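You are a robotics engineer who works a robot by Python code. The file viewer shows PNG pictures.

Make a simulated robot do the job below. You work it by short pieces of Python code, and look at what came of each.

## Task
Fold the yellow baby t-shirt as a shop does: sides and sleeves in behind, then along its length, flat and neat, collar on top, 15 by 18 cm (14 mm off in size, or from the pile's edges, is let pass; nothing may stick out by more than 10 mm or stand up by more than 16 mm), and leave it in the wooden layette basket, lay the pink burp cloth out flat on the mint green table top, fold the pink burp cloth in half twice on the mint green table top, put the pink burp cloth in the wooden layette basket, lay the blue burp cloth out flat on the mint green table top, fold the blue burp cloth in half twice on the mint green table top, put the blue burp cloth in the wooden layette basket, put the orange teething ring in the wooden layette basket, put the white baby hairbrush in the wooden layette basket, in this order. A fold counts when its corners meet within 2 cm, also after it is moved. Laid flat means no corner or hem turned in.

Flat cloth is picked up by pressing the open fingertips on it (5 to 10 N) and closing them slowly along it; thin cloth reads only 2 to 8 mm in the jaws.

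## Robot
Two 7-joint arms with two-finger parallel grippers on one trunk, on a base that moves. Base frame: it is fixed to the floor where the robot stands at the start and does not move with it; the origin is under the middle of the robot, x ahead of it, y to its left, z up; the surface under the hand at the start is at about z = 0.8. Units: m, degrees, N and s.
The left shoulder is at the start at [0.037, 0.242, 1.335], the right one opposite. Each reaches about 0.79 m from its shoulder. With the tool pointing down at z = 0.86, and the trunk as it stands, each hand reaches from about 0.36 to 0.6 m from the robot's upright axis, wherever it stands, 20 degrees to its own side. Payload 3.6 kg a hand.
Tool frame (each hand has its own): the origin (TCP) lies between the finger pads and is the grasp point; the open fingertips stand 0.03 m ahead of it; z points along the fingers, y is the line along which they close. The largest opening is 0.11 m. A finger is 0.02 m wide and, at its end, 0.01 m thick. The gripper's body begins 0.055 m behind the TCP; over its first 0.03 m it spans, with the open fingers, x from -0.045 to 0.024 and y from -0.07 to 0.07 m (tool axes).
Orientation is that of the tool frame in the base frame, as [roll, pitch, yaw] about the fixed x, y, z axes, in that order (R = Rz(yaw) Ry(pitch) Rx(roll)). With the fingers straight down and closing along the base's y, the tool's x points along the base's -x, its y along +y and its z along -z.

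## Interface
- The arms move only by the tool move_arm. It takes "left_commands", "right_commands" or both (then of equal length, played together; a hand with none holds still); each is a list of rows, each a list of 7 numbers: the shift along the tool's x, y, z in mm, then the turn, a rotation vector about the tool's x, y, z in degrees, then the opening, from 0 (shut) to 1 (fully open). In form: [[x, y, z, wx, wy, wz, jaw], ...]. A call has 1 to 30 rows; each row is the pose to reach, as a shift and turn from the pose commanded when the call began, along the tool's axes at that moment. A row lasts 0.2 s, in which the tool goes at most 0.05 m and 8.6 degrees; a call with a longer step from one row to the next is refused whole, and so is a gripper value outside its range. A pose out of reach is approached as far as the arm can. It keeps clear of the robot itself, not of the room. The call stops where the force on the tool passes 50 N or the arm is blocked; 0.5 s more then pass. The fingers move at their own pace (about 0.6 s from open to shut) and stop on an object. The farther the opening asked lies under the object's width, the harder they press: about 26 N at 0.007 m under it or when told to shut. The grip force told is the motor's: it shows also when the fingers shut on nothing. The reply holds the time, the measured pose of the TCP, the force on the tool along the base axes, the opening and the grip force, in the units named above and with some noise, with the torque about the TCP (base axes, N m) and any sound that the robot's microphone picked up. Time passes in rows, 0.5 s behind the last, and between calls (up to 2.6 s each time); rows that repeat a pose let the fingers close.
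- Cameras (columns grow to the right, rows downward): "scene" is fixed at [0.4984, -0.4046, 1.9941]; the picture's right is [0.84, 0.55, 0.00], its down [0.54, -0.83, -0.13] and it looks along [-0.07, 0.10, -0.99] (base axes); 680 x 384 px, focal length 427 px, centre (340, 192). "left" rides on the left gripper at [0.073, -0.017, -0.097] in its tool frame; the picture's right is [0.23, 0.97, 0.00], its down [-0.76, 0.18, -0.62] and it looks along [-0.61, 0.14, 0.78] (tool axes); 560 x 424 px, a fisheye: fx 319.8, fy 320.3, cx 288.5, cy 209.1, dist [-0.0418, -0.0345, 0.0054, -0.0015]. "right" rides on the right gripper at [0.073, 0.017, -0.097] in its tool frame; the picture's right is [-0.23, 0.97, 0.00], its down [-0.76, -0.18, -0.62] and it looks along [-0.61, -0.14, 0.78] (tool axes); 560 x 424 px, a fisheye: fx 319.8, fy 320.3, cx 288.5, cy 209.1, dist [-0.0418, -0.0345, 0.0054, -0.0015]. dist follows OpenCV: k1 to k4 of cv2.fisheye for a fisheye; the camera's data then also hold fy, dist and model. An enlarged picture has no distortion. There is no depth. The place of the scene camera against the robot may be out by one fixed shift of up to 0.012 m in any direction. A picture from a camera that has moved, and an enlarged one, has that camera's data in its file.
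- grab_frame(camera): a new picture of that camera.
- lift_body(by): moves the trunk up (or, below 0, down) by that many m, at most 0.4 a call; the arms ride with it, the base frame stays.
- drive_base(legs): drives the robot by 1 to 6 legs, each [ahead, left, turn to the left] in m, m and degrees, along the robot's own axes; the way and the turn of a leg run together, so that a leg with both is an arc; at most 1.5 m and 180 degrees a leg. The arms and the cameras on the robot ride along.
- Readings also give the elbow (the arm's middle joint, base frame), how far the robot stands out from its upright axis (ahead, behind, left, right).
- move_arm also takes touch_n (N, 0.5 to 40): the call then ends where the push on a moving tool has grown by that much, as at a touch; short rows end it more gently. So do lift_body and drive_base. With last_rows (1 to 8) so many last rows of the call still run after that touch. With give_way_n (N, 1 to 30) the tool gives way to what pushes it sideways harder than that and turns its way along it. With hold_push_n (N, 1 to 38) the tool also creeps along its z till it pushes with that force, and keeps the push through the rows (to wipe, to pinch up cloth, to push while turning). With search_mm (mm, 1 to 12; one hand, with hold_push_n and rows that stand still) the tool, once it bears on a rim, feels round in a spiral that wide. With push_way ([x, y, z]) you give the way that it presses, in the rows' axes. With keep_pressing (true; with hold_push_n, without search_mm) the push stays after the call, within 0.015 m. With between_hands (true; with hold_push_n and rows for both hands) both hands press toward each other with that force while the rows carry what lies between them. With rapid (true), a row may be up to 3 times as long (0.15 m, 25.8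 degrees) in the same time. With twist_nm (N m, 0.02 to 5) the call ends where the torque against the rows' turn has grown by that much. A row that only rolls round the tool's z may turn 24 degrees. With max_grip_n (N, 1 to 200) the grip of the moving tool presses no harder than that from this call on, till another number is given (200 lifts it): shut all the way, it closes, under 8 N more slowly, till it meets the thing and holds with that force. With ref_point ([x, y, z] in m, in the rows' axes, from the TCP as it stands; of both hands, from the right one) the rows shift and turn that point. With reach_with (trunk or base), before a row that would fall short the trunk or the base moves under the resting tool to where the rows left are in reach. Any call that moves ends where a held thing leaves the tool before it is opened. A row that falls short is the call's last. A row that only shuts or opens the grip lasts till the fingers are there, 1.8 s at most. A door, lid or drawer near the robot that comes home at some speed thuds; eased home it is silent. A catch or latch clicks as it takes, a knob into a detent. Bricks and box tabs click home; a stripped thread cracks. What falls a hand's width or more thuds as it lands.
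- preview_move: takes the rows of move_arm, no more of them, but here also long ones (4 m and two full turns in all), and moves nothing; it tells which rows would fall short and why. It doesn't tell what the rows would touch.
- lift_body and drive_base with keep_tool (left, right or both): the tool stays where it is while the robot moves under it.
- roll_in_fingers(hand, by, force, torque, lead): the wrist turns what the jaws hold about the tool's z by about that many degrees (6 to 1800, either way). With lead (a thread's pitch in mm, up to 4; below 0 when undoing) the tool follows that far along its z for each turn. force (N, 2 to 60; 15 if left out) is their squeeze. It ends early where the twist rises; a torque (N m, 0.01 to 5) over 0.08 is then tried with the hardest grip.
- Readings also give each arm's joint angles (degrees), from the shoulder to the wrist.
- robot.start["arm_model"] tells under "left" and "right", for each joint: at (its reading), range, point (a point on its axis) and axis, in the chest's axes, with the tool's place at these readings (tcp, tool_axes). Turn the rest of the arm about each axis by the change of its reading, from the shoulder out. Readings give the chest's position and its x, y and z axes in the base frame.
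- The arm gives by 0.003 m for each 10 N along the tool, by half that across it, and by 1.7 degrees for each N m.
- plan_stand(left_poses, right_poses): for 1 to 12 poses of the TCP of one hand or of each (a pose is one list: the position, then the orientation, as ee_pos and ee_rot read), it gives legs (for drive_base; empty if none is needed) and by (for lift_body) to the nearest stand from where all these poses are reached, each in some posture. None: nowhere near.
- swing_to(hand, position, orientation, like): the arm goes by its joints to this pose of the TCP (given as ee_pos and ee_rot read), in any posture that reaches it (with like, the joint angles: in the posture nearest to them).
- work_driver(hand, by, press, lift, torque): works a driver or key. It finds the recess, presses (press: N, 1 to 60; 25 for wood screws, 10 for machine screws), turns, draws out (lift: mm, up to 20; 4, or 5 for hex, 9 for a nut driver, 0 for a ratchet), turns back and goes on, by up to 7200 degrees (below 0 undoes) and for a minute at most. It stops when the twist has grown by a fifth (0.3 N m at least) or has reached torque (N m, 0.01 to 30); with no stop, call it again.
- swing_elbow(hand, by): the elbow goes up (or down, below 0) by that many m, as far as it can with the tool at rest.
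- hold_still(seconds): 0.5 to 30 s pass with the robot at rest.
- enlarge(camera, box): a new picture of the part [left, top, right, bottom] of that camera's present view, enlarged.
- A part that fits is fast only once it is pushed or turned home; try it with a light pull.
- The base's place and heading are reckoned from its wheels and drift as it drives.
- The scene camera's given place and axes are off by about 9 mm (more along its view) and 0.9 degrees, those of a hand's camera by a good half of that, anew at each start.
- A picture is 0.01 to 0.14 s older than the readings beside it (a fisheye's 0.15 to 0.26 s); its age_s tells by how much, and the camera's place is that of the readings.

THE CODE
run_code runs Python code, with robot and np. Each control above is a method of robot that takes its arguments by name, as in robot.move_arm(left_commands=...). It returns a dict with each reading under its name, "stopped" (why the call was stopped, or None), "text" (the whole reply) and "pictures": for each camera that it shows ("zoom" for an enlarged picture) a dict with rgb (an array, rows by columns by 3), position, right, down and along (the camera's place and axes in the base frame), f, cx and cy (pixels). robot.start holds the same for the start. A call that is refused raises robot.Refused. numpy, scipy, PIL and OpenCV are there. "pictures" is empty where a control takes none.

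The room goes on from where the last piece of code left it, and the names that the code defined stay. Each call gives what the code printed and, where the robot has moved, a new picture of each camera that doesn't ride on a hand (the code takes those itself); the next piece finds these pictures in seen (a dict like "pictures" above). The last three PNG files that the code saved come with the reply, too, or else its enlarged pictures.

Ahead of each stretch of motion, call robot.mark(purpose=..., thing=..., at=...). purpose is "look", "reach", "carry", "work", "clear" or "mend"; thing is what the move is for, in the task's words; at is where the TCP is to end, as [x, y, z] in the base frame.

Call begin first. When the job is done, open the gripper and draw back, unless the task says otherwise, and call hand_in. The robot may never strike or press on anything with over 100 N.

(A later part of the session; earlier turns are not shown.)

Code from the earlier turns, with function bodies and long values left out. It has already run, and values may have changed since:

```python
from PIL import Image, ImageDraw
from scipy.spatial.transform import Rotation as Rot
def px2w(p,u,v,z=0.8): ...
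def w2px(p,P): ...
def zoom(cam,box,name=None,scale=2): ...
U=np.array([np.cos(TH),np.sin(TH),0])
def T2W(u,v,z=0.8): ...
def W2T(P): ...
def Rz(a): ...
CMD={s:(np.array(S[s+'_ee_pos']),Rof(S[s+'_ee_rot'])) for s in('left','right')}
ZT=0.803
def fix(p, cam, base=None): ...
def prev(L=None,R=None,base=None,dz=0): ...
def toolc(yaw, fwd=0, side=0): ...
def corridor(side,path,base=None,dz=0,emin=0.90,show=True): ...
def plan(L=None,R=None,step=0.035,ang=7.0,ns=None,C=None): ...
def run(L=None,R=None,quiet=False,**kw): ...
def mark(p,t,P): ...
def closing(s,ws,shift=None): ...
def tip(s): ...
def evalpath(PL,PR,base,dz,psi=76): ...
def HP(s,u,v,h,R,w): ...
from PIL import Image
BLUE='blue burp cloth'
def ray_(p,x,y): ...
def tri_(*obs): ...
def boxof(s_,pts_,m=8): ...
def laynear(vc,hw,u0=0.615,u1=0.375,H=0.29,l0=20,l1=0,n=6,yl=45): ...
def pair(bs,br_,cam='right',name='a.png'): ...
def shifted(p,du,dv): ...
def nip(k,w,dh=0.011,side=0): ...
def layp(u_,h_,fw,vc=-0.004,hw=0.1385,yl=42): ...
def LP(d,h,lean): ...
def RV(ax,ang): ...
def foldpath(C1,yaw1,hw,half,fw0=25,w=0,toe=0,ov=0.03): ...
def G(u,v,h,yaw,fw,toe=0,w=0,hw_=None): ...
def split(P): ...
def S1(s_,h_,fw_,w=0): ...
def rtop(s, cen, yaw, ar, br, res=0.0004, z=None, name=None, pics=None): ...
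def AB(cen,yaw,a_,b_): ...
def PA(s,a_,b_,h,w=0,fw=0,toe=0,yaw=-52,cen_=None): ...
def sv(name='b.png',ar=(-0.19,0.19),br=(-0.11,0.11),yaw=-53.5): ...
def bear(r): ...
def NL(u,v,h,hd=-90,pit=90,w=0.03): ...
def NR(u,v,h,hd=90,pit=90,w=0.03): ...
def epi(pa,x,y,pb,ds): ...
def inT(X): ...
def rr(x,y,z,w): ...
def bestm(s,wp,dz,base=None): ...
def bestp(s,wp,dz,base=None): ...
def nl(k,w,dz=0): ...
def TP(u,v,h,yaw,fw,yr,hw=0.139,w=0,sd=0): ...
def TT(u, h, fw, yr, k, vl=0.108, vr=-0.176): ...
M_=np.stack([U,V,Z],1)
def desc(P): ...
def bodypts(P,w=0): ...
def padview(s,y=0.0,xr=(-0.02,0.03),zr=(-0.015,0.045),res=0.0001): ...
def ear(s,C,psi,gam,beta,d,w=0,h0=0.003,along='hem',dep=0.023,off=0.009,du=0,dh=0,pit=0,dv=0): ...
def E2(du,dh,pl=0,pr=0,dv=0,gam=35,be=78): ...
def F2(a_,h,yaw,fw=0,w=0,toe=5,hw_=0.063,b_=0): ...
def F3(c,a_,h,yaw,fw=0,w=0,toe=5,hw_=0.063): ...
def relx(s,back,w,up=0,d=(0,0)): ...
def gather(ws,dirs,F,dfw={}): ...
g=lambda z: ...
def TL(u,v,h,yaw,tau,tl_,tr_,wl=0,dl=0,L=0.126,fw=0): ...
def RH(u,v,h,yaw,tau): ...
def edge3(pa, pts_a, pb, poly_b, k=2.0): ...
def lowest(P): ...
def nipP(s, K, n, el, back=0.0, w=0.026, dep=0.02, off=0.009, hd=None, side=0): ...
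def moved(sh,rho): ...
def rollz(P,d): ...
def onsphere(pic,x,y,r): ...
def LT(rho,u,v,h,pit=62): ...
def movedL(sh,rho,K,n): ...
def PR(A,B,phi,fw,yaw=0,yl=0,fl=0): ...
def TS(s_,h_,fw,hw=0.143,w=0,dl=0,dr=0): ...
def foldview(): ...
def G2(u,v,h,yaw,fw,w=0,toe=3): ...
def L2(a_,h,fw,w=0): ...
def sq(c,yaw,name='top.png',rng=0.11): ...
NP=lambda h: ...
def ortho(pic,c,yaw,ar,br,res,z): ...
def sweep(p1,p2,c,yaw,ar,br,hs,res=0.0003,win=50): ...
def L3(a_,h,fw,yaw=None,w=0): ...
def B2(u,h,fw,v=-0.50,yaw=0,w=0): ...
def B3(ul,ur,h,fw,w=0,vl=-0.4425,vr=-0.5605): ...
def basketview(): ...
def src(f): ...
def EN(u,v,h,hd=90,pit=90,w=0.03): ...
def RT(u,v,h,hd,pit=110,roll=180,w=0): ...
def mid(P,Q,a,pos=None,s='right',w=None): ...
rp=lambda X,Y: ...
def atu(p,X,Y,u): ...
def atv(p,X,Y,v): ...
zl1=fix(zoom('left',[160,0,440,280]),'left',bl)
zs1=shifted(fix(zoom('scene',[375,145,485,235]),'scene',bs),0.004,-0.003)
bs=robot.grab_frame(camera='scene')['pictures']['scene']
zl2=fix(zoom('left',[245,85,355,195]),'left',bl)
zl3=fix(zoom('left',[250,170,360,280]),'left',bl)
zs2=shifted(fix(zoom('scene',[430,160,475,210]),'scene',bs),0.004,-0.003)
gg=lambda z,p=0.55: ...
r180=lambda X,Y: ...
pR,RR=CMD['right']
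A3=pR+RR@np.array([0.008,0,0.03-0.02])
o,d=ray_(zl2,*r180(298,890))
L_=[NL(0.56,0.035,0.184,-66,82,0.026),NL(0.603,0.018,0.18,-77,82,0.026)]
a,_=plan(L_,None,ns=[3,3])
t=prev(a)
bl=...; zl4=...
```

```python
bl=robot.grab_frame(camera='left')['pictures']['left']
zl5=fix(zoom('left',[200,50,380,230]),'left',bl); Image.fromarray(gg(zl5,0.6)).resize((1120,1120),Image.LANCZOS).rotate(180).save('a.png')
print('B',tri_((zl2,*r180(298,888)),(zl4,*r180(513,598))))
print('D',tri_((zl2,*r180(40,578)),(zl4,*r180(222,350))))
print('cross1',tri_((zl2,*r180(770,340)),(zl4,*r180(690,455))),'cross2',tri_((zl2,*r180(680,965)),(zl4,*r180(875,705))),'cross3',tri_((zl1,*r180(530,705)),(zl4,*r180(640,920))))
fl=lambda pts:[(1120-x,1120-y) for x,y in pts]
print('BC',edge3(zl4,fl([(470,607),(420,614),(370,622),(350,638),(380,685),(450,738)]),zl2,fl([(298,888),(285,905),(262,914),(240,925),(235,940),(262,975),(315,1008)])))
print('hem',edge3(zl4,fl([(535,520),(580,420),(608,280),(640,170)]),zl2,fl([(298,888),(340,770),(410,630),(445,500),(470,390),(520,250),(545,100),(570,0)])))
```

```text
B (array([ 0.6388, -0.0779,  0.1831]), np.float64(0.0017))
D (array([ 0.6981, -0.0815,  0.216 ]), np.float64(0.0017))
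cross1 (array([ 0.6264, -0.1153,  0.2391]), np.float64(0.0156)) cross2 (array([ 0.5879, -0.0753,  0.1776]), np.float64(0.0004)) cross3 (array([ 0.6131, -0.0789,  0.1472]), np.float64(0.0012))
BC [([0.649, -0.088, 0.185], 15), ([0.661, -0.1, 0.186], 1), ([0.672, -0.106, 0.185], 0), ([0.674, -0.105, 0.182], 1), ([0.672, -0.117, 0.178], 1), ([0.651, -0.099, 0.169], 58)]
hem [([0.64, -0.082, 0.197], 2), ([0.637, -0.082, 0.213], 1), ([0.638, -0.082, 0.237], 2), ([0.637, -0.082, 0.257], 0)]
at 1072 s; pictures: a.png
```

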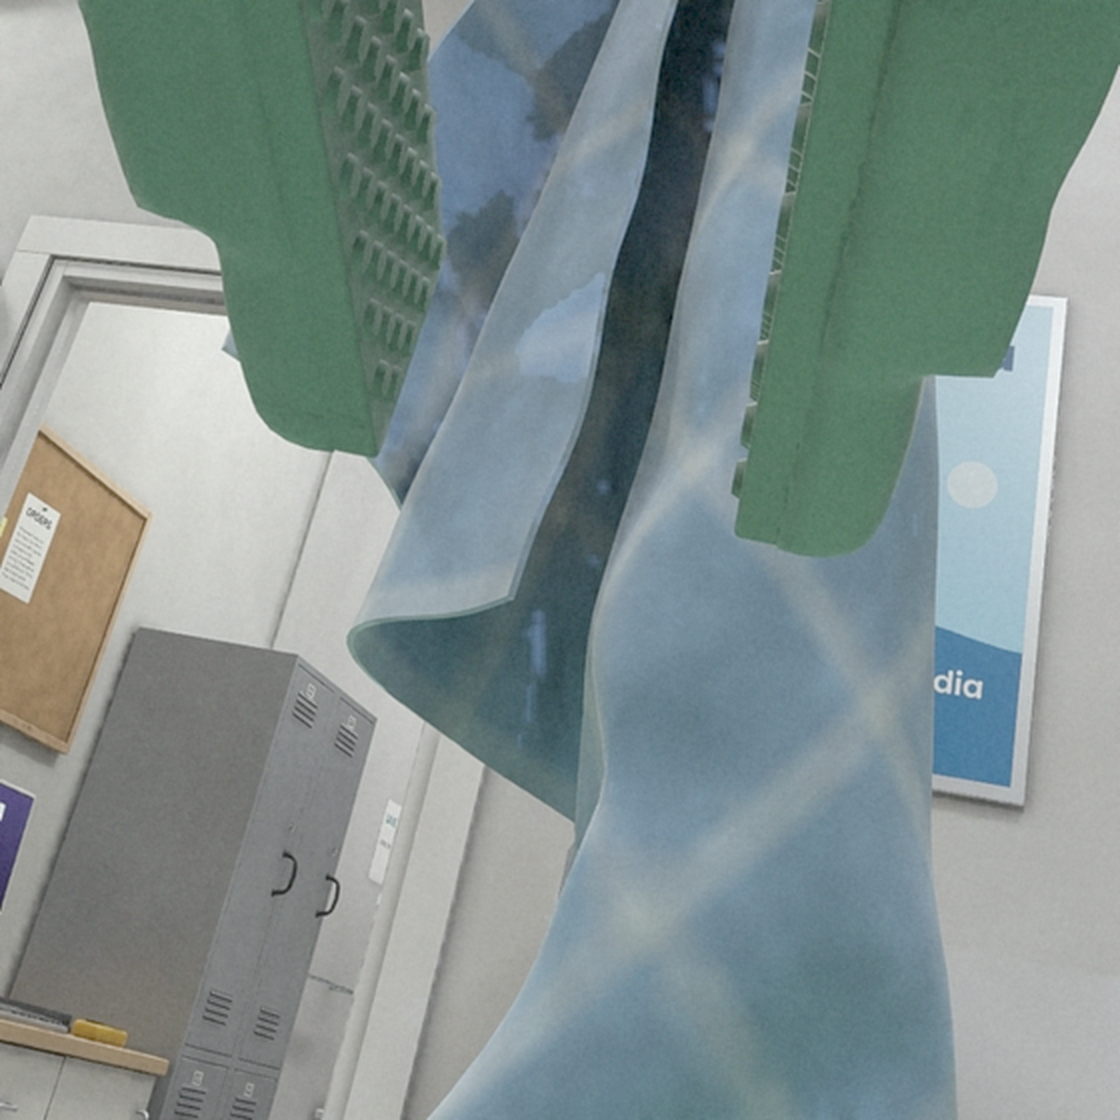

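```python
Pr=RT(0.592,-0.105,0.494,5,110,-180); Pl=NL(0.594,-0.022,0.197,-60,88,0.03)
a,b=plan([Pl],[Pr],ns=[8]); t=prev(a,b); print(t,evalpath(a,b,None,0))
if t.startswith('every'):
    mark('reach',BLUE,a[-1][0]); run(a,b)
```

```text
every row is in reach (8, np.float64(0.185), 68, np.float64(0.14))
t 1073.9 stopped: None
 left: tip uvh [ 0.5935 -0.0225  0.1922] F [0.4, 0.3, -0.5] w 0.0295 g 0.1 q [  77   40 -100   88   47   25   13] elbow [0.3  0.36 1.12]
 right: tip uvh [ 0.5915 -0.106   0.4904] F [-4.0, -0.2, 0.9] w 0.0018 g 25.2 q [ 92  25 -83 115   9 -99 -64] elbow [ 0.35 -0.41  1.19]
 base [-0.005 -0.062] 0.1 chest z 1.2154
  ["left joints allow a turn about the tool's z of: [270.0, -180.0]", "right joints allow a turn about the tool's z of: [220.0, -180.0]"]
at 1074 s; pictures: scene
```

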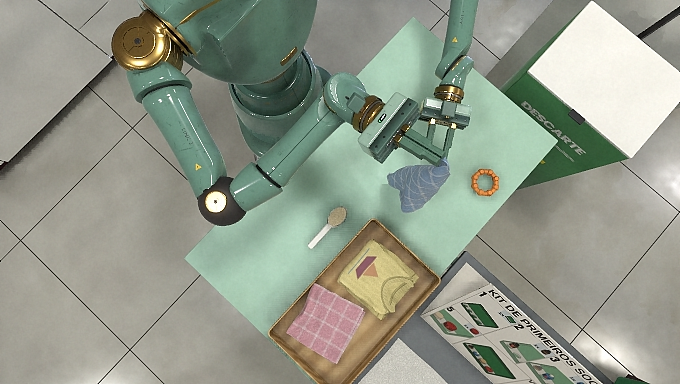

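```python
bl=robot.grab_frame(camera='left')['pictures']['left']
zl6=fix(zoom('left',[200,50,380,230]),'left',bl); im=Image.fromarray(gg(zl6,0.6)).resize((1120,1120),Image.LANCZOS); d=ImageDraw.Draw(im)
t0=np.array([0.6124,-0.1048,0.4901]); t1=tip('right'); Bp=t1+Rz(25)@(np.array([0.6388,-0.0779,0.1831])-t0); print(Bp)
q=w2px(zl6,T2W(Bp[0],Bp[1],ZT+Bp[2])[None])[0]*2; d.ellipse([q[0]-5,q[1]-5,q[0]+5,q[1]+5],outline=(255,255,0)); im.rotate(180).save('a.png'); print(1120-q)
```

```text
[ 0.604  -0.0705  0.1834]
[704.4076 721.4658]
at 1075 s; pictures: a.png
```

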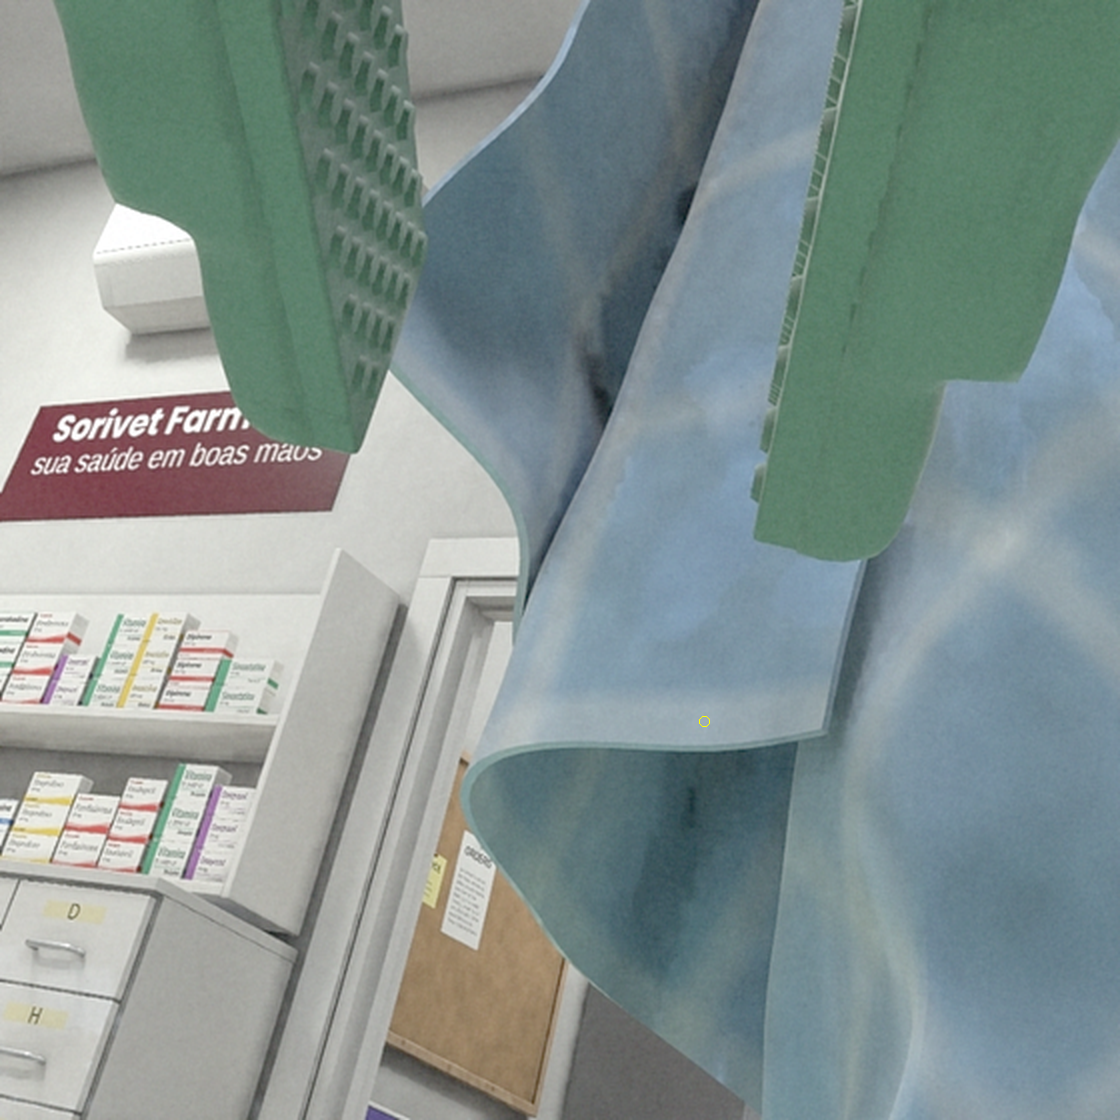

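```python
bl=robot.grab_frame(camera='left')['pictures']['left']; bs=robot.grab_frame(camera='scene')['pictures']['scene']
zl7=fix(zoom('left',[200,50,380,230]),'left',bl); Image.fromarray(gg(zl7,0.6)).resize((1120,1120),Image.LANCZOS).rotate(180).save('a.png')
zs3=shifted(fix(zoom('scene',[375,135,485,225]),'scene',bs),0.004,-0.003); Image.fromarray(zs3['rgb']).resize((1360,768),Image.LANCZOS).save('top.png')
```

```text
at 1077 s; pictures: a.png, top.png
```

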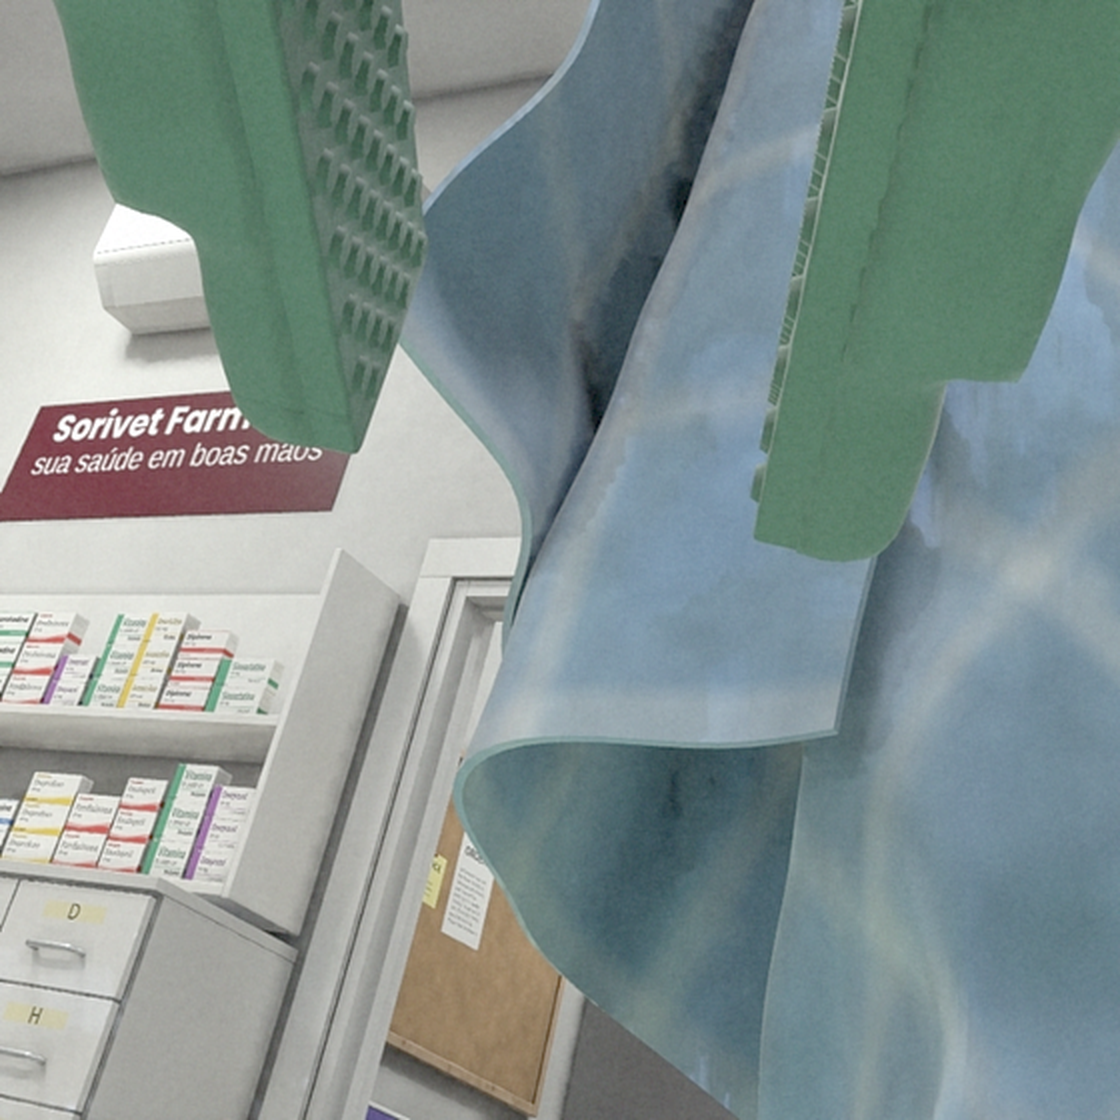

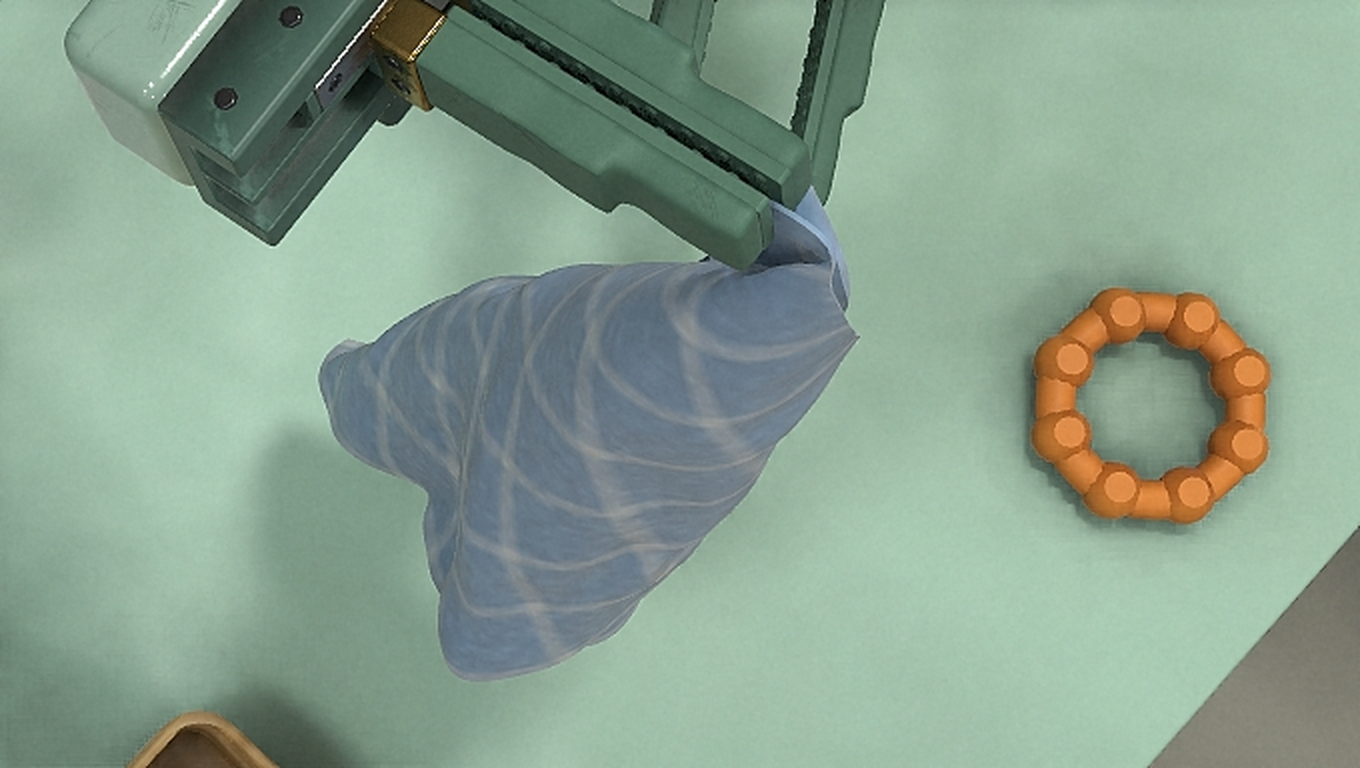

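```python
def ath(p,X,Y,h):
    o,d=ray_(p,*r180(X,Y)); k=(ZT+h-o[2])/d[2]; return np.round(W2T(o+d*k)-[0,0,ZT],4)
print([ath(zl7,836,735,h).tolist() for h in(0.18,0.183,0.186)])
B_=ath(zl7,836,735,0.183)
L_=[NL(B_[0]-0.032,B_[1]+0.043,0.197,-40,88,0.03),NL(B_[0]-0.048,B_[1]+0.017,0.197,-18,88,0.03)]
a,_=plan(L_,None,ns=[4,4]); t=prev(a); print(t,evalpath(a,[CMD['right']+(0,)]*len(a),None,0)); corridor('left',L_)
```

```text
[[0.586, -0.0635, 0.18], [0.5899, -0.0716, 0.183], [0.5938, -0.0797, 0.186]]
every row is in reach (29, np.float64(0.12), 94, np.float64(0.114))
 b- psi  -20.. 132 best   20 m 35 q=[ 18  12 -23 109  51 -32 -16] | b+ psi  -20.. 132 best   80 m 35 q=[ 59  42 -83 109 127  33 -85] |
 b- psi  -20.. 128 best   24 m 32 q=[ 20  11 -44 112 -25 -46  61] | b+ psi    4.. 136 best   28 m 32 q=[  22   13  -47  112  129   49 -139] |
at 1077 s; pictures: scene
```

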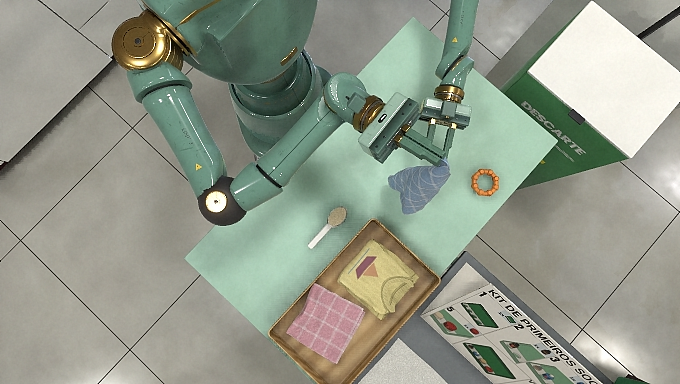

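```python
PSI_=12; e1=np.array([np.cos(np.radians(PSI_)),np.sin(np.radians(PSI_))]); e2=np.array([-e1[1],e1[0]]); far=np.array([0.547,0.011])
def PR2(A,B,phi,fw,yaw=0,yl=0,fl=0,yr=0,fr=0):
    Q=Rz(yaw)@Rot.from_rotvec(U*np.radians(phi)).as_matrix()
    return [HP('left',*A,Rz(yl)@Q@toolc(-90,fw+fl,0),0),HP('right',*B,Rz(yr)@Q@toolc(90,fw+fr,0),0)]
SP=[PR2((0.61,0.0,0.24),(0.60,-0.115,0.485),-62,82,0,fr=14),PR2((0.605,0.085,0.31),(0.62,-0.135,0.465),-33,66,4,fr=4),PR2((0.595,0.15,0.345),(0.638,-0.125,0.385),-8,42,10),TS(0.068,0.345,28,0.145),TS(-0.03,0.263,22,0.145),TS(-0.14,0.155,10,0.145)]
nipL=NL(B_[0]+0.02,B_[1]-0.004,0.197,-5,88,0.0); hold=CMD['right']+(0,)
for nm,LL in(('level',L_),('dip',[NL(B_[0]-0.03,B_[1]+0.045,0.195,-44,70,0.03),L_[1]])):
    print(nm,prev(LL+[nipL]+split(SP)[0],[hold]*3+split(SP)[1]))
corridor('left',[nipL]+split(SP)[0]); corridor('right',split(SP)[1])
```

```text
level every row is in reach
dip every row is in reach
 b- psi   -8.. 132 best   76 m 36 q=[ 64  13 -90  92  -5 -90 122] | b+ psi   -8.. 144 best   76 m 36 q=[  64   13  -90   92  122   90 -111] |
 b- psi  -12.. 140 best   36 m 36 q=[ 35  15 -46 108 -14 -64  45] | b+ psi  -12.. 140 best   84 m 32 q=[  73   29  -91  108  132   87 -138] |
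 b- psi  -16.. 136 best    8 m 23 q=[ 36   1 -13 121  30 -94 -20] | b+ psi  -16..  32 best   -4 m 14 q=[ 34  -9  -6 121 150  94  93] |
 b- psi  -20.. 136 best   56 m 36 q=[  76   35  -44  108   89 -127   15] | b+ psi  -20.. 136 best  100 m 26 q=[ 120   46 -102  108 -137   84  146] |
 b- psi   52.. 136 best   84 m 47 q=[ 106   41  -79   97  111 -116   13] | b+ psi   76.. 136 best  104 m 41 q=[ 125   40 -106   97 -123   95  130] |
 b- psi   60.. 136 best   72 m 25 q=[  82   44  -62  119  117 -136   38] | b+ psi   76.. 136 best   96 m 25 q=[ 110   48  -96  119 -135  105  140] |
 b- psi   60.. 132 best   64 m 11 q=[  57   42  -55  133  120 -147   55] | b+ psi   76.. 112 best   84 m 11 q=[  81   49  -82  133 -150  117  145] |
 b- psi    4.. 160 best   40 m 28 q=[ 63   7 -40 116  15 -96 -84] | b+ psi    4.. 104 best   36 m 27 q=[ 61   4 -38 116 136  94  35] |
 b- psi   12.. 168 best   80 m 41 q=[  98   18  -69  103   62 -122  -11] | b+ psi   12.. 168 best   52 m 30 q=[ 79   7 -47 103 133 128  58] |
 b- psi    4.. 156 best  100 m 42 q=[115  19 -91  85  96 -94  -7] | b+ psi    4.. 156 best  116 m 39 q=[ 126   18 -106   85 -125   80  125] |
 b- psi    0.. 152 best   96 m 38 q=[111  15 -89  69 110 -94 -18] | b+ psi    0.. 152 best  100 m 38 q=[ 113   15  -93   69 -122   91  107] |
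 b- psi   44.. 152 best   76 m 46 q=[  89   24  -70   98  106 -117    5] | b+ psi   44.. 152 best  108 m 43 q=[ 115   26 -104   98 -119   85  127] |
 b- psi   52.. 148 best   68 m 29 q=[  70   29  -66  115  109 -130   20] | b+ psi   72.. 148 best   96 m 29 q=[  96   33  -97  115 -133   97  132] |
at 1077 s; pictures: scene
```

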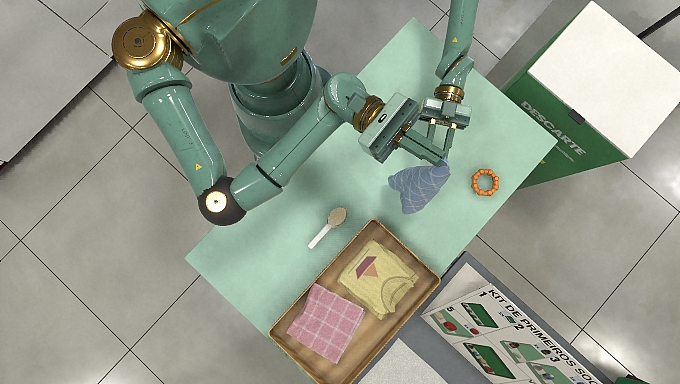

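```python
L_=[NL(B_[0]-0.018,B_[1]+0.05,0.196,-50,74,0.03),NL(B_[0]-0.04,B_[1]+0.033,0.196,-32,80,0.03),NL(B_[0]-0.048,B_[1]+0.017,0.196,-18,88,0.03)]
a,_=plan(L_,None,ns=[3,4,3]); t=prev(a+[nipL]+split(SP)[0],[hold]*(len(a)+1)+split(SP)[1]); print(t)
if t.startswith('every'):
    mark('reach',BLUE,a[-1][0]); run(a)
    bl=robot.grab_frame(camera='left')['pictures']['left']
    zl8=fix(zoom('left',[200,50,380,230]),'left',bl); Image.fromarray(gg(zl8,0.6)).resize((1120,1120),Image.LANCZOS).rotate(180).save('a.png')
```

```text
every row is in reach
t 1079.0 stopped: None
 left: tip uvh [ 0.5421 -0.0547  0.1914] F [0.9, 0.2, -0.8] w 0.0295 g 0.1 q [ 11  -1 -32 112 -19 -37  36] elbow [0.1  0.16 0.9 ]
 right: tip uvh [ 0.5918 -0.1058  0.4903] F [-3.7, -0.6, 0.6] w 0.0018 g 26.2 q [ 92  25 -83 115   9 -99 -64] elbow [ 0.35 -0.41  1.19]
 base [-0.005 -0.062] 0.1 chest z 1.2154
  ["left joints allow a turn about the tool's z of: [350.0, -10.0]"]
at 1079 s; pictures: scene, a.png
```

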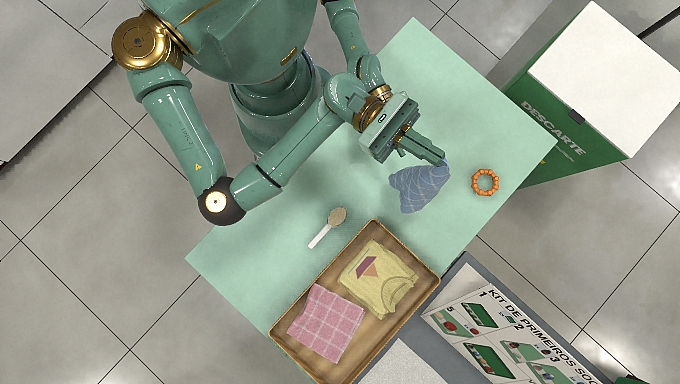

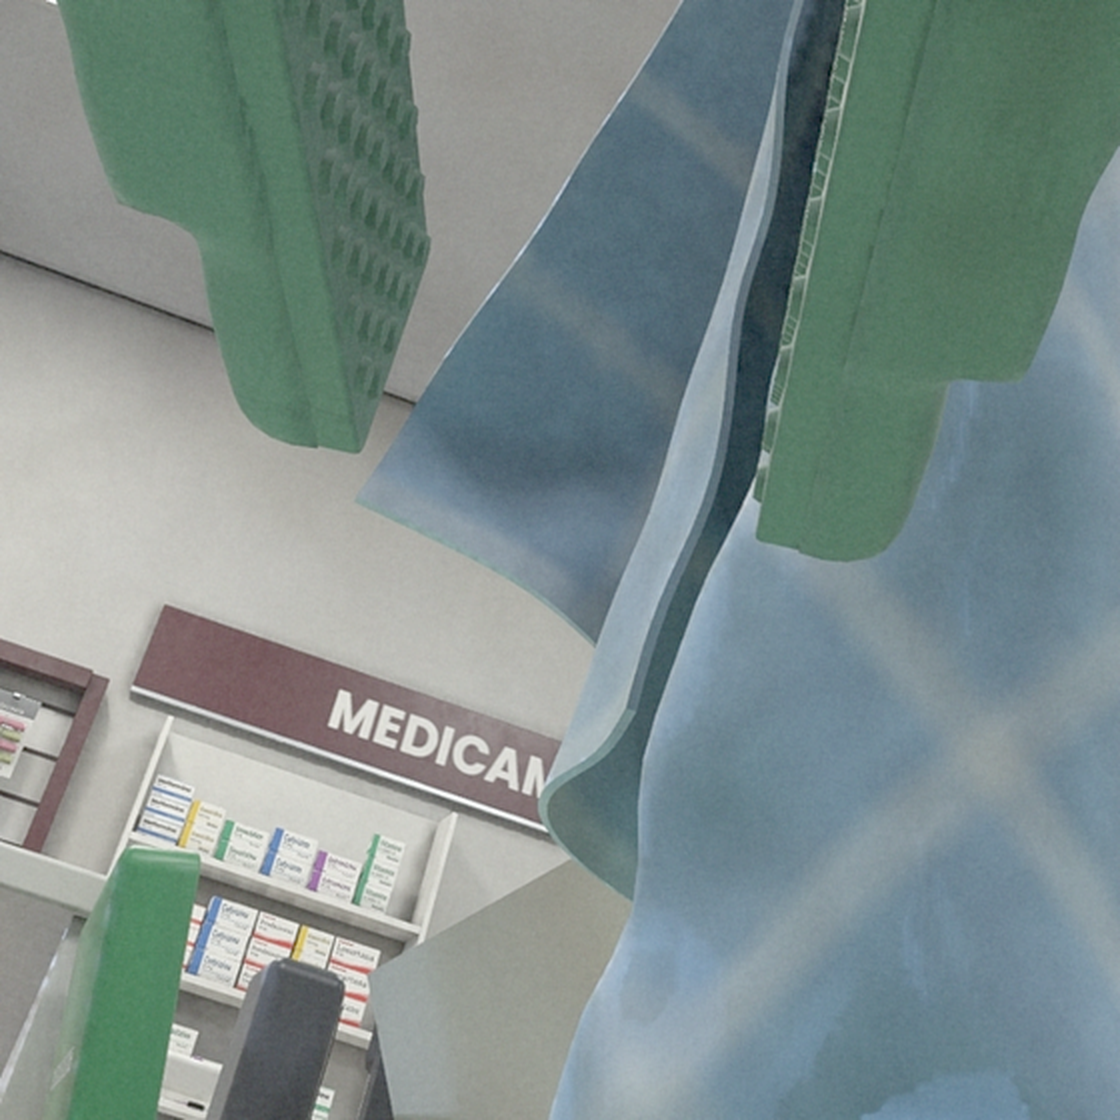

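```python
print('B',tri_((zl7,*r180(836,735)),(zl8,*r180(633,712))))
print('cross',tri_((zl7,*r180(1025,572)),(zl8,*r180(770,555))),tri_((zl7,*r180(1025,572)),(zl8,*r180(985,755))))
print('BC',edge3(zl7,fl([(790,741),(720,746),(640,742),(560,740),(490,750),(458,790)]),zl8,fl([(633,712),(618,738),(598,760),(565,778),(546,797),(544,820),(570,860),(632,898)])))
print('hem',edge3(zl7,fl([(850,660),(868,580)]),zl8,fl([(633,712),(648,640),(685,560),(720,480),(732,380),(742,290),(770,200),(780,80)])))
# silhouettes of the near fold at the grip's height, as lines in the plan
for p_,pts in((zl7,[(800,760),(795,850)]),(zl8,[(655,735),(680,650),(710,575),(750,500)])):
    for X,Y in pts:
        o,d=ray_(p_,*r180(X,Y)); print(np.round(W2T(o)-[0,0,ZT],4),np.round(M_.T@d,4))
```

```text
B (array([ 0.5933, -0.0786,  0.1853]), np.float64(0.0003))
cross (array([ 0.5776, -0.0847,  0.2032]), np.float64(0.0029)) (array([ 0.5873, -0.1125,  0.2044]), np.float64(0.0138))
BC [([0.599, -0.08, 0.185], 1), ([0.607, -0.081, 0.185], 1), ([0.618, -0.081, 0.185], 0), ([0.628, -0.081, 0.184], 1), ([0.638, -0.083, 0.184], 1), ([0.647, -0.09, 0.181], 0)]
hem [([0.593, -0.079, 0.194], 1), ([0.593, -0.081, 0.204], 2)]
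[0.5155 0.0834 0.1256] [ 0.428  -0.8522  0.3011]
[0.5155 0.0834 0.1256] [ 0.4298 -0.8653  0.2581]
[ 0.413  -0.029   0.1259] [ 0.918  -0.2677  0.2924]
[ 0.413  -0.029   0.1259] [ 0.9029 -0.2676  0.3365]
[ 0.413  -0.029   0.1259] [ 0.8859 -0.2709  0.3766]
[ 0.413  -0.029   0.1259] [ 0.8647 -0.2789  0.4178]
at 1079 s; pictures: none, as the robot has not moved
```

```python
L_=[NL(0.565,-0.047,0.199,-12,89,0.03),NL(0.581,-0.050,0.199,-8,89,0.03),NL(0.580,-0.082,0.199,-8,89,0.03)]
a,_=plan(L_,None,ns=[2,1,6]); t=prev(a); print(t,evalpath(a,[hold]*len(a),None,0))
if t.startswith('every'):
    mark('reach',BLUE,a[-1][0]); run(a)
    bl=robot.grab_frame(camera='left')['pictures']['left']
    zl9=fix(zoom('left',[200,50,380,230]),'left',bl); Image.fromarray(gg(zl9,0.6)).resize((1120,1120),Image.LANCZOS).rotate(180).save('a.png')
```

```text
every row is in reach (29, np.float64(0.107), 98, np.float64(0.12))
t 1082.1 stopped: None
 left: tip uvh [ 0.5799 -0.082   0.1951] F [0.2, 0.3, -0.8] w 0.0295 g 0.0 q [ 20  -6 -39  98 -43 -46  65] elbow [0.15 0.13 0.92]
 right: tip uvh [ 0.5919 -0.1057  0.4904] F [-3.8, -0.2, 0.8] w 0.0018 g 25.9 q [  92   25  -83  115    9 -100  -64] elbow [ 0.35 -0.41  1.19]
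 base [-0.005 -0.062] 0.1 chest z 1.215
  ["left joints allow a turn about the tool's z of: [350.0, 0.0]"]
at 1082 s; pictures: scene, a.png
```

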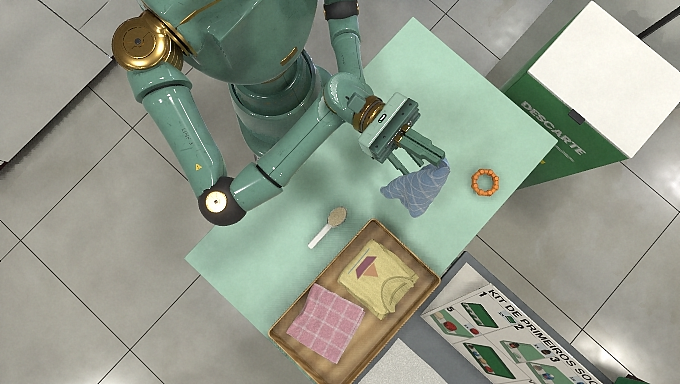

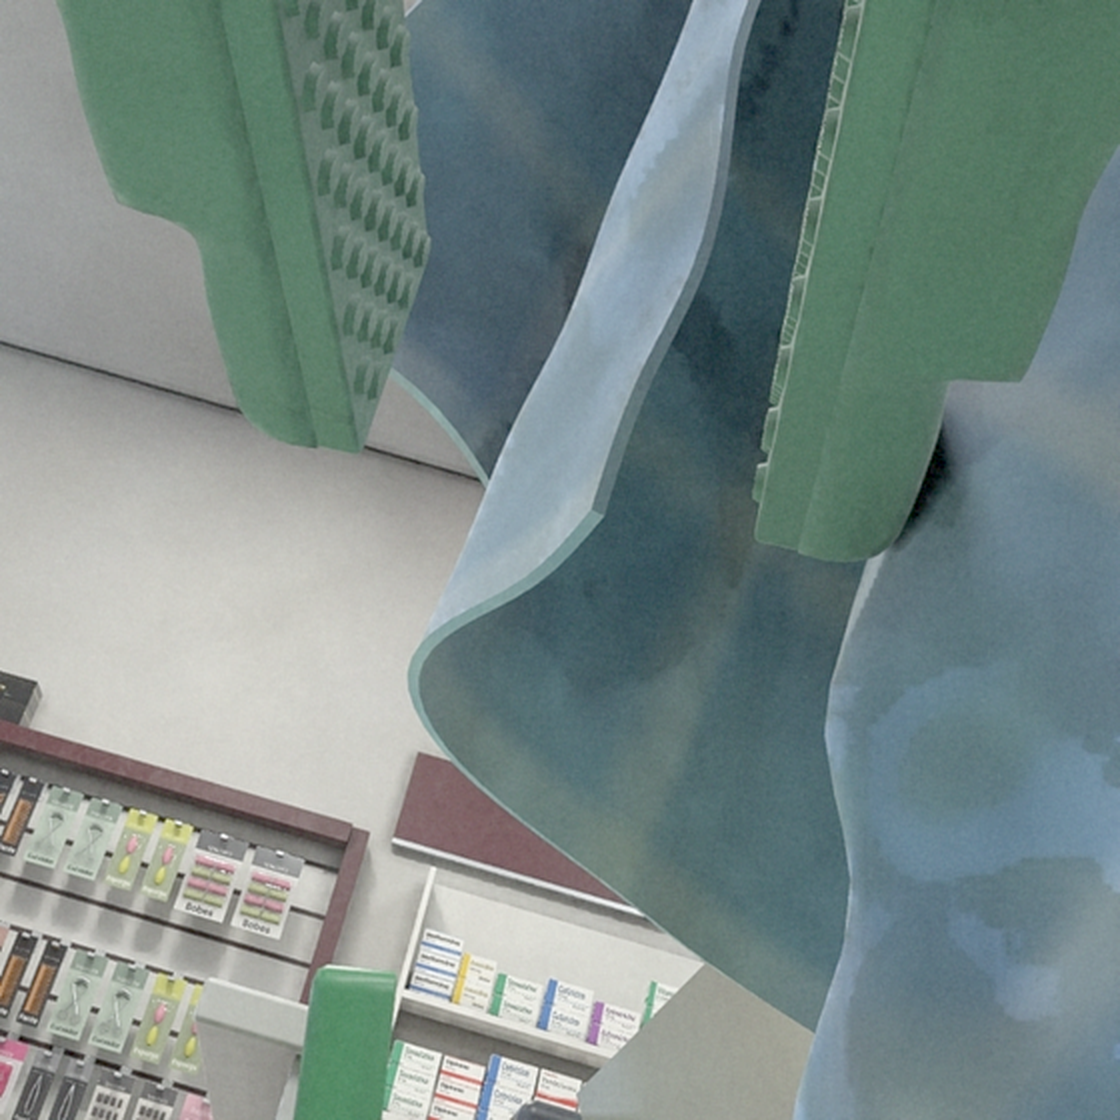

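```python
print([ath(zl9,602,515,h).tolist() for h in(0.183,0.1853,0.187)]); B_=ath(zl9,602,515,0.1853)
fin=nipP('left',B_,(np.sin(np.radians(3)),np.cos(np.radians(3)),0),-1,0,0.03,dep=0.024,hd=0); print(desc(fin))
a,_=plan([fin],None,ns=[4]); t=prev(a); print(t)
if t.startswith('every'):
    mark('reach',BLUE,a[-1][0]); run(a)
    bl=robot.grab_frame(camera='left')['pictures']['left']
    zl10=fix(zoom('left',[200,70,380,250]),'left',bl); Image.fromarray(gg(zl10,0.6)).resize((1120,1120),Image.LANCZOS).rotate(180).save('a.png')
```

```text
[[0.5745, -0.0855, 0.183], [0.5794, -0.0858, 0.1853], [0.583, -0.086, 0.187]]
(array([ 0.6035, -0.0871,  0.1939]), array([-0.02,  0.  , -1.  ]), array([ 1.  , -0.05, -0.02]))
every row is in reach
t 1084.1 stopped: None
 left: tip uvh [ 0.6038 -0.0872  0.1939] F [0.2, 0.4, -0.6] w 0.0295 g 0.1 q [ 26  -9 -41  90 -47 -52  74] elbow [0.18 0.11 0.93]
 right: tip uvh [ 0.5917 -0.1056  0.4904] F [-3.8, -0.1, 0.9] w 0.0018 g 26.6 q [  92   25  -83  115    9 -100  -64] elbow [ 0.35 -0.41  1.19]
 base [-0.005 -0.062] 0.1 chest z 1.2153
  ["left joints allow a turn about the tool's z of: [350.0, 0.0]"]
at 1084 s; pictures: scene, a.png
```

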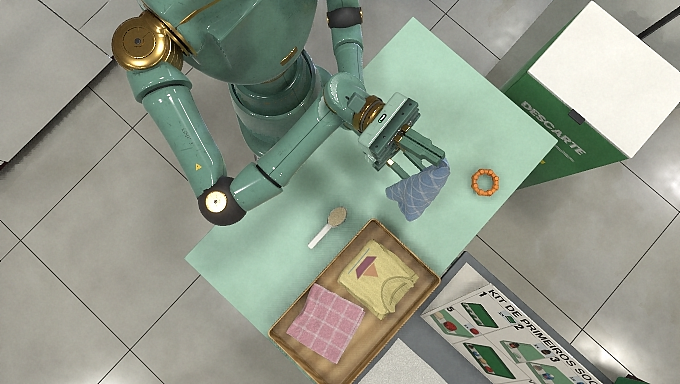

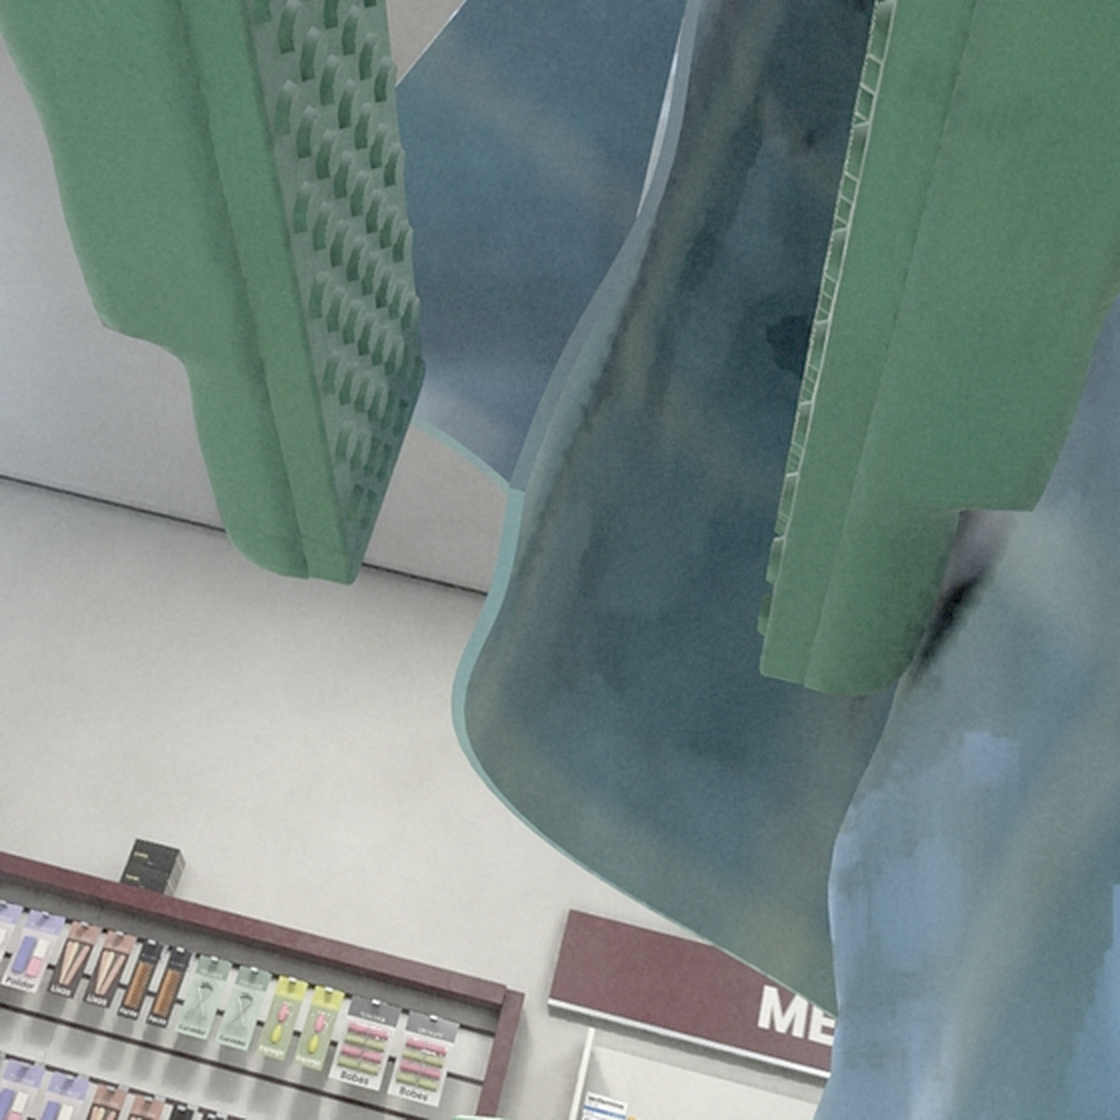

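```python
p,R=CMD['left']; tp=p+0.03*R[:,2]
for h in(0.181,0.183,0.185,0.187):
    X=ath(zl10,517,490,h); print(X,np.round(R.T@(T2W(X[0],X[1],ZT+X[2])-tp),4))
for X,Y in((510,560),(490,620),(460,700)):
    Q=ath(zl10,X,Y,0.1845); print(Q,np.round(R.T@(T2W(Q[0],Q[1],ZT+Q[2])-tp),4))
for x in(0.01,-0.01):
    for y in(-0.015,0.015): print(x,y,1120-w2px(zl10,(tp+R@np.array([x,y,0]))[None])[0]*2)
bs=robot.grab_frame(camera='scene')['pictures']['scene']
zs3=shifted(fix(zoom('scene',[385,145,465,205]),'scene',bs),0.004,-0.003); Image.fromarray(zs3['rgb']).resize((1360,768),Image.LANCZOS).save('top.png')
```

```text
[ 0.5764 -0.0845  0.181 ] [ 0.0134  0.0014 -0.0273]
[ 0.5801 -0.0841  0.183 ] [ 0.0113  0.002  -0.0236]
[ 0.5837 -0.0837  0.185 ] [ 0.0092  0.0025 -0.0201]
[ 0.5874 -0.0833  0.187 ] [ 0.0072  0.0031 -0.0164]
[ 0.5934 -0.0835  0.1845] [ 0.0096  0.0032 -0.0104]
[ 0.6044 -0.0822  0.1845] [0.0094 0.005  0.0005]
[ 0.6217 -0.0797  0.1845] [0.0091 0.0084 0.0177]
0.01 -0.015 [740.5702 678.4876]
0.01 0.015 [366.4925 597.971 ]
-0.01 -0.015 [780.3999 461.4721]
-0.01 0.015 [435.0385 393.1486]
at 1085 s; pictures: top.png
```

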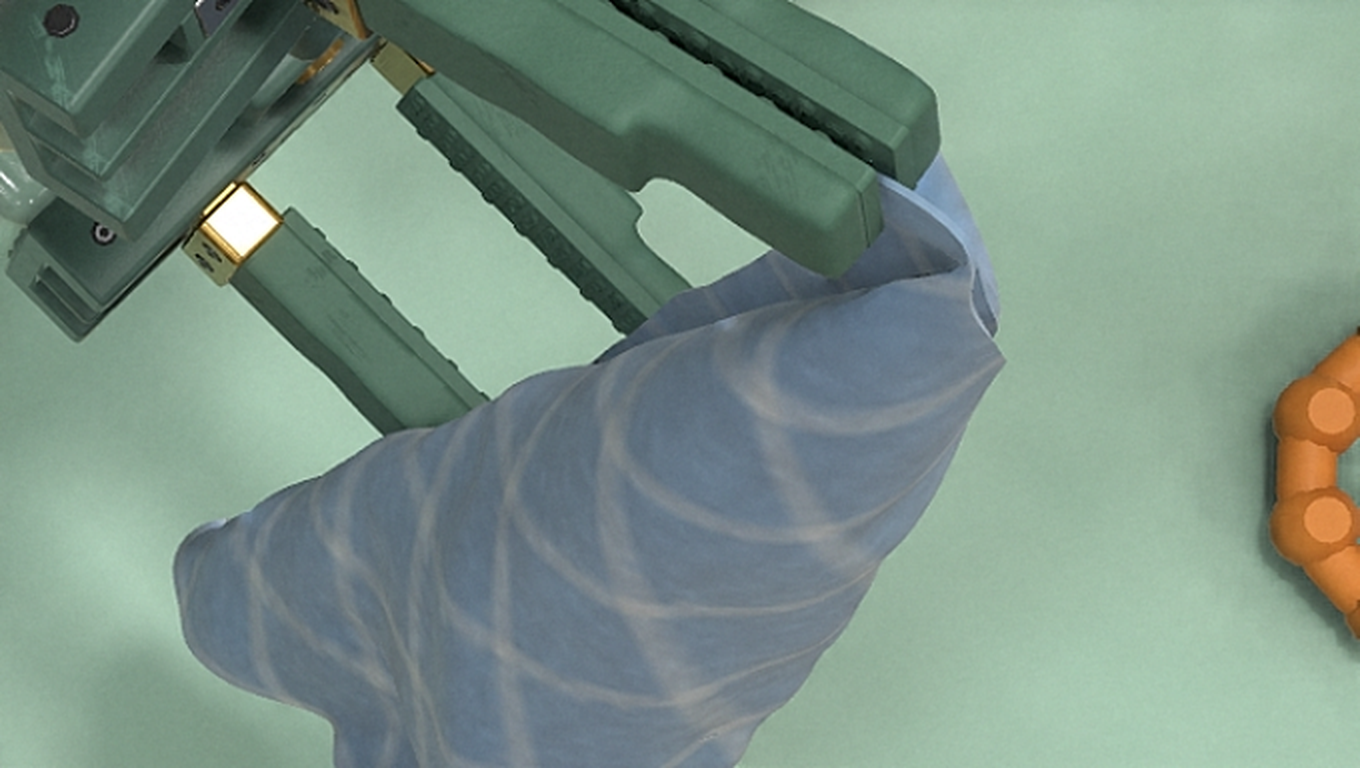

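```python
run(closing('left',[0.018,0.008,0,0])); z1=zoom('left',[200,70,380,250]); Image.fromarray(gg(z1,0.6)).resize((1120,1120),Image.LANCZOS).rotate(180).save('a.png')
```

```text
t 1086.1 stopped: None
 left: tip uvh [ 0.604  -0.0867  0.1937] F [0.3, 0.3, -0.9] w 0.002 g 20.5 q [ 26  -9 -41  90 -47 -52  74] elbow [0.18 0.11 0.93]
 right: tip uvh [ 0.5918 -0.1057  0.4904] F [-3.8, -0.3, 1.1] w 0.0018 g 25.7 q [  92   25  -83  115    9 -100  -64] elbow [ 0.35 -0.41  1.19]
 base [-0.005 -0.062] 0.1 chest z 1.2152
  ["left joints allow a turn about the tool's z of: [350.0, 0.0]"]
at 1086 s; pictures: scene, a.png
```

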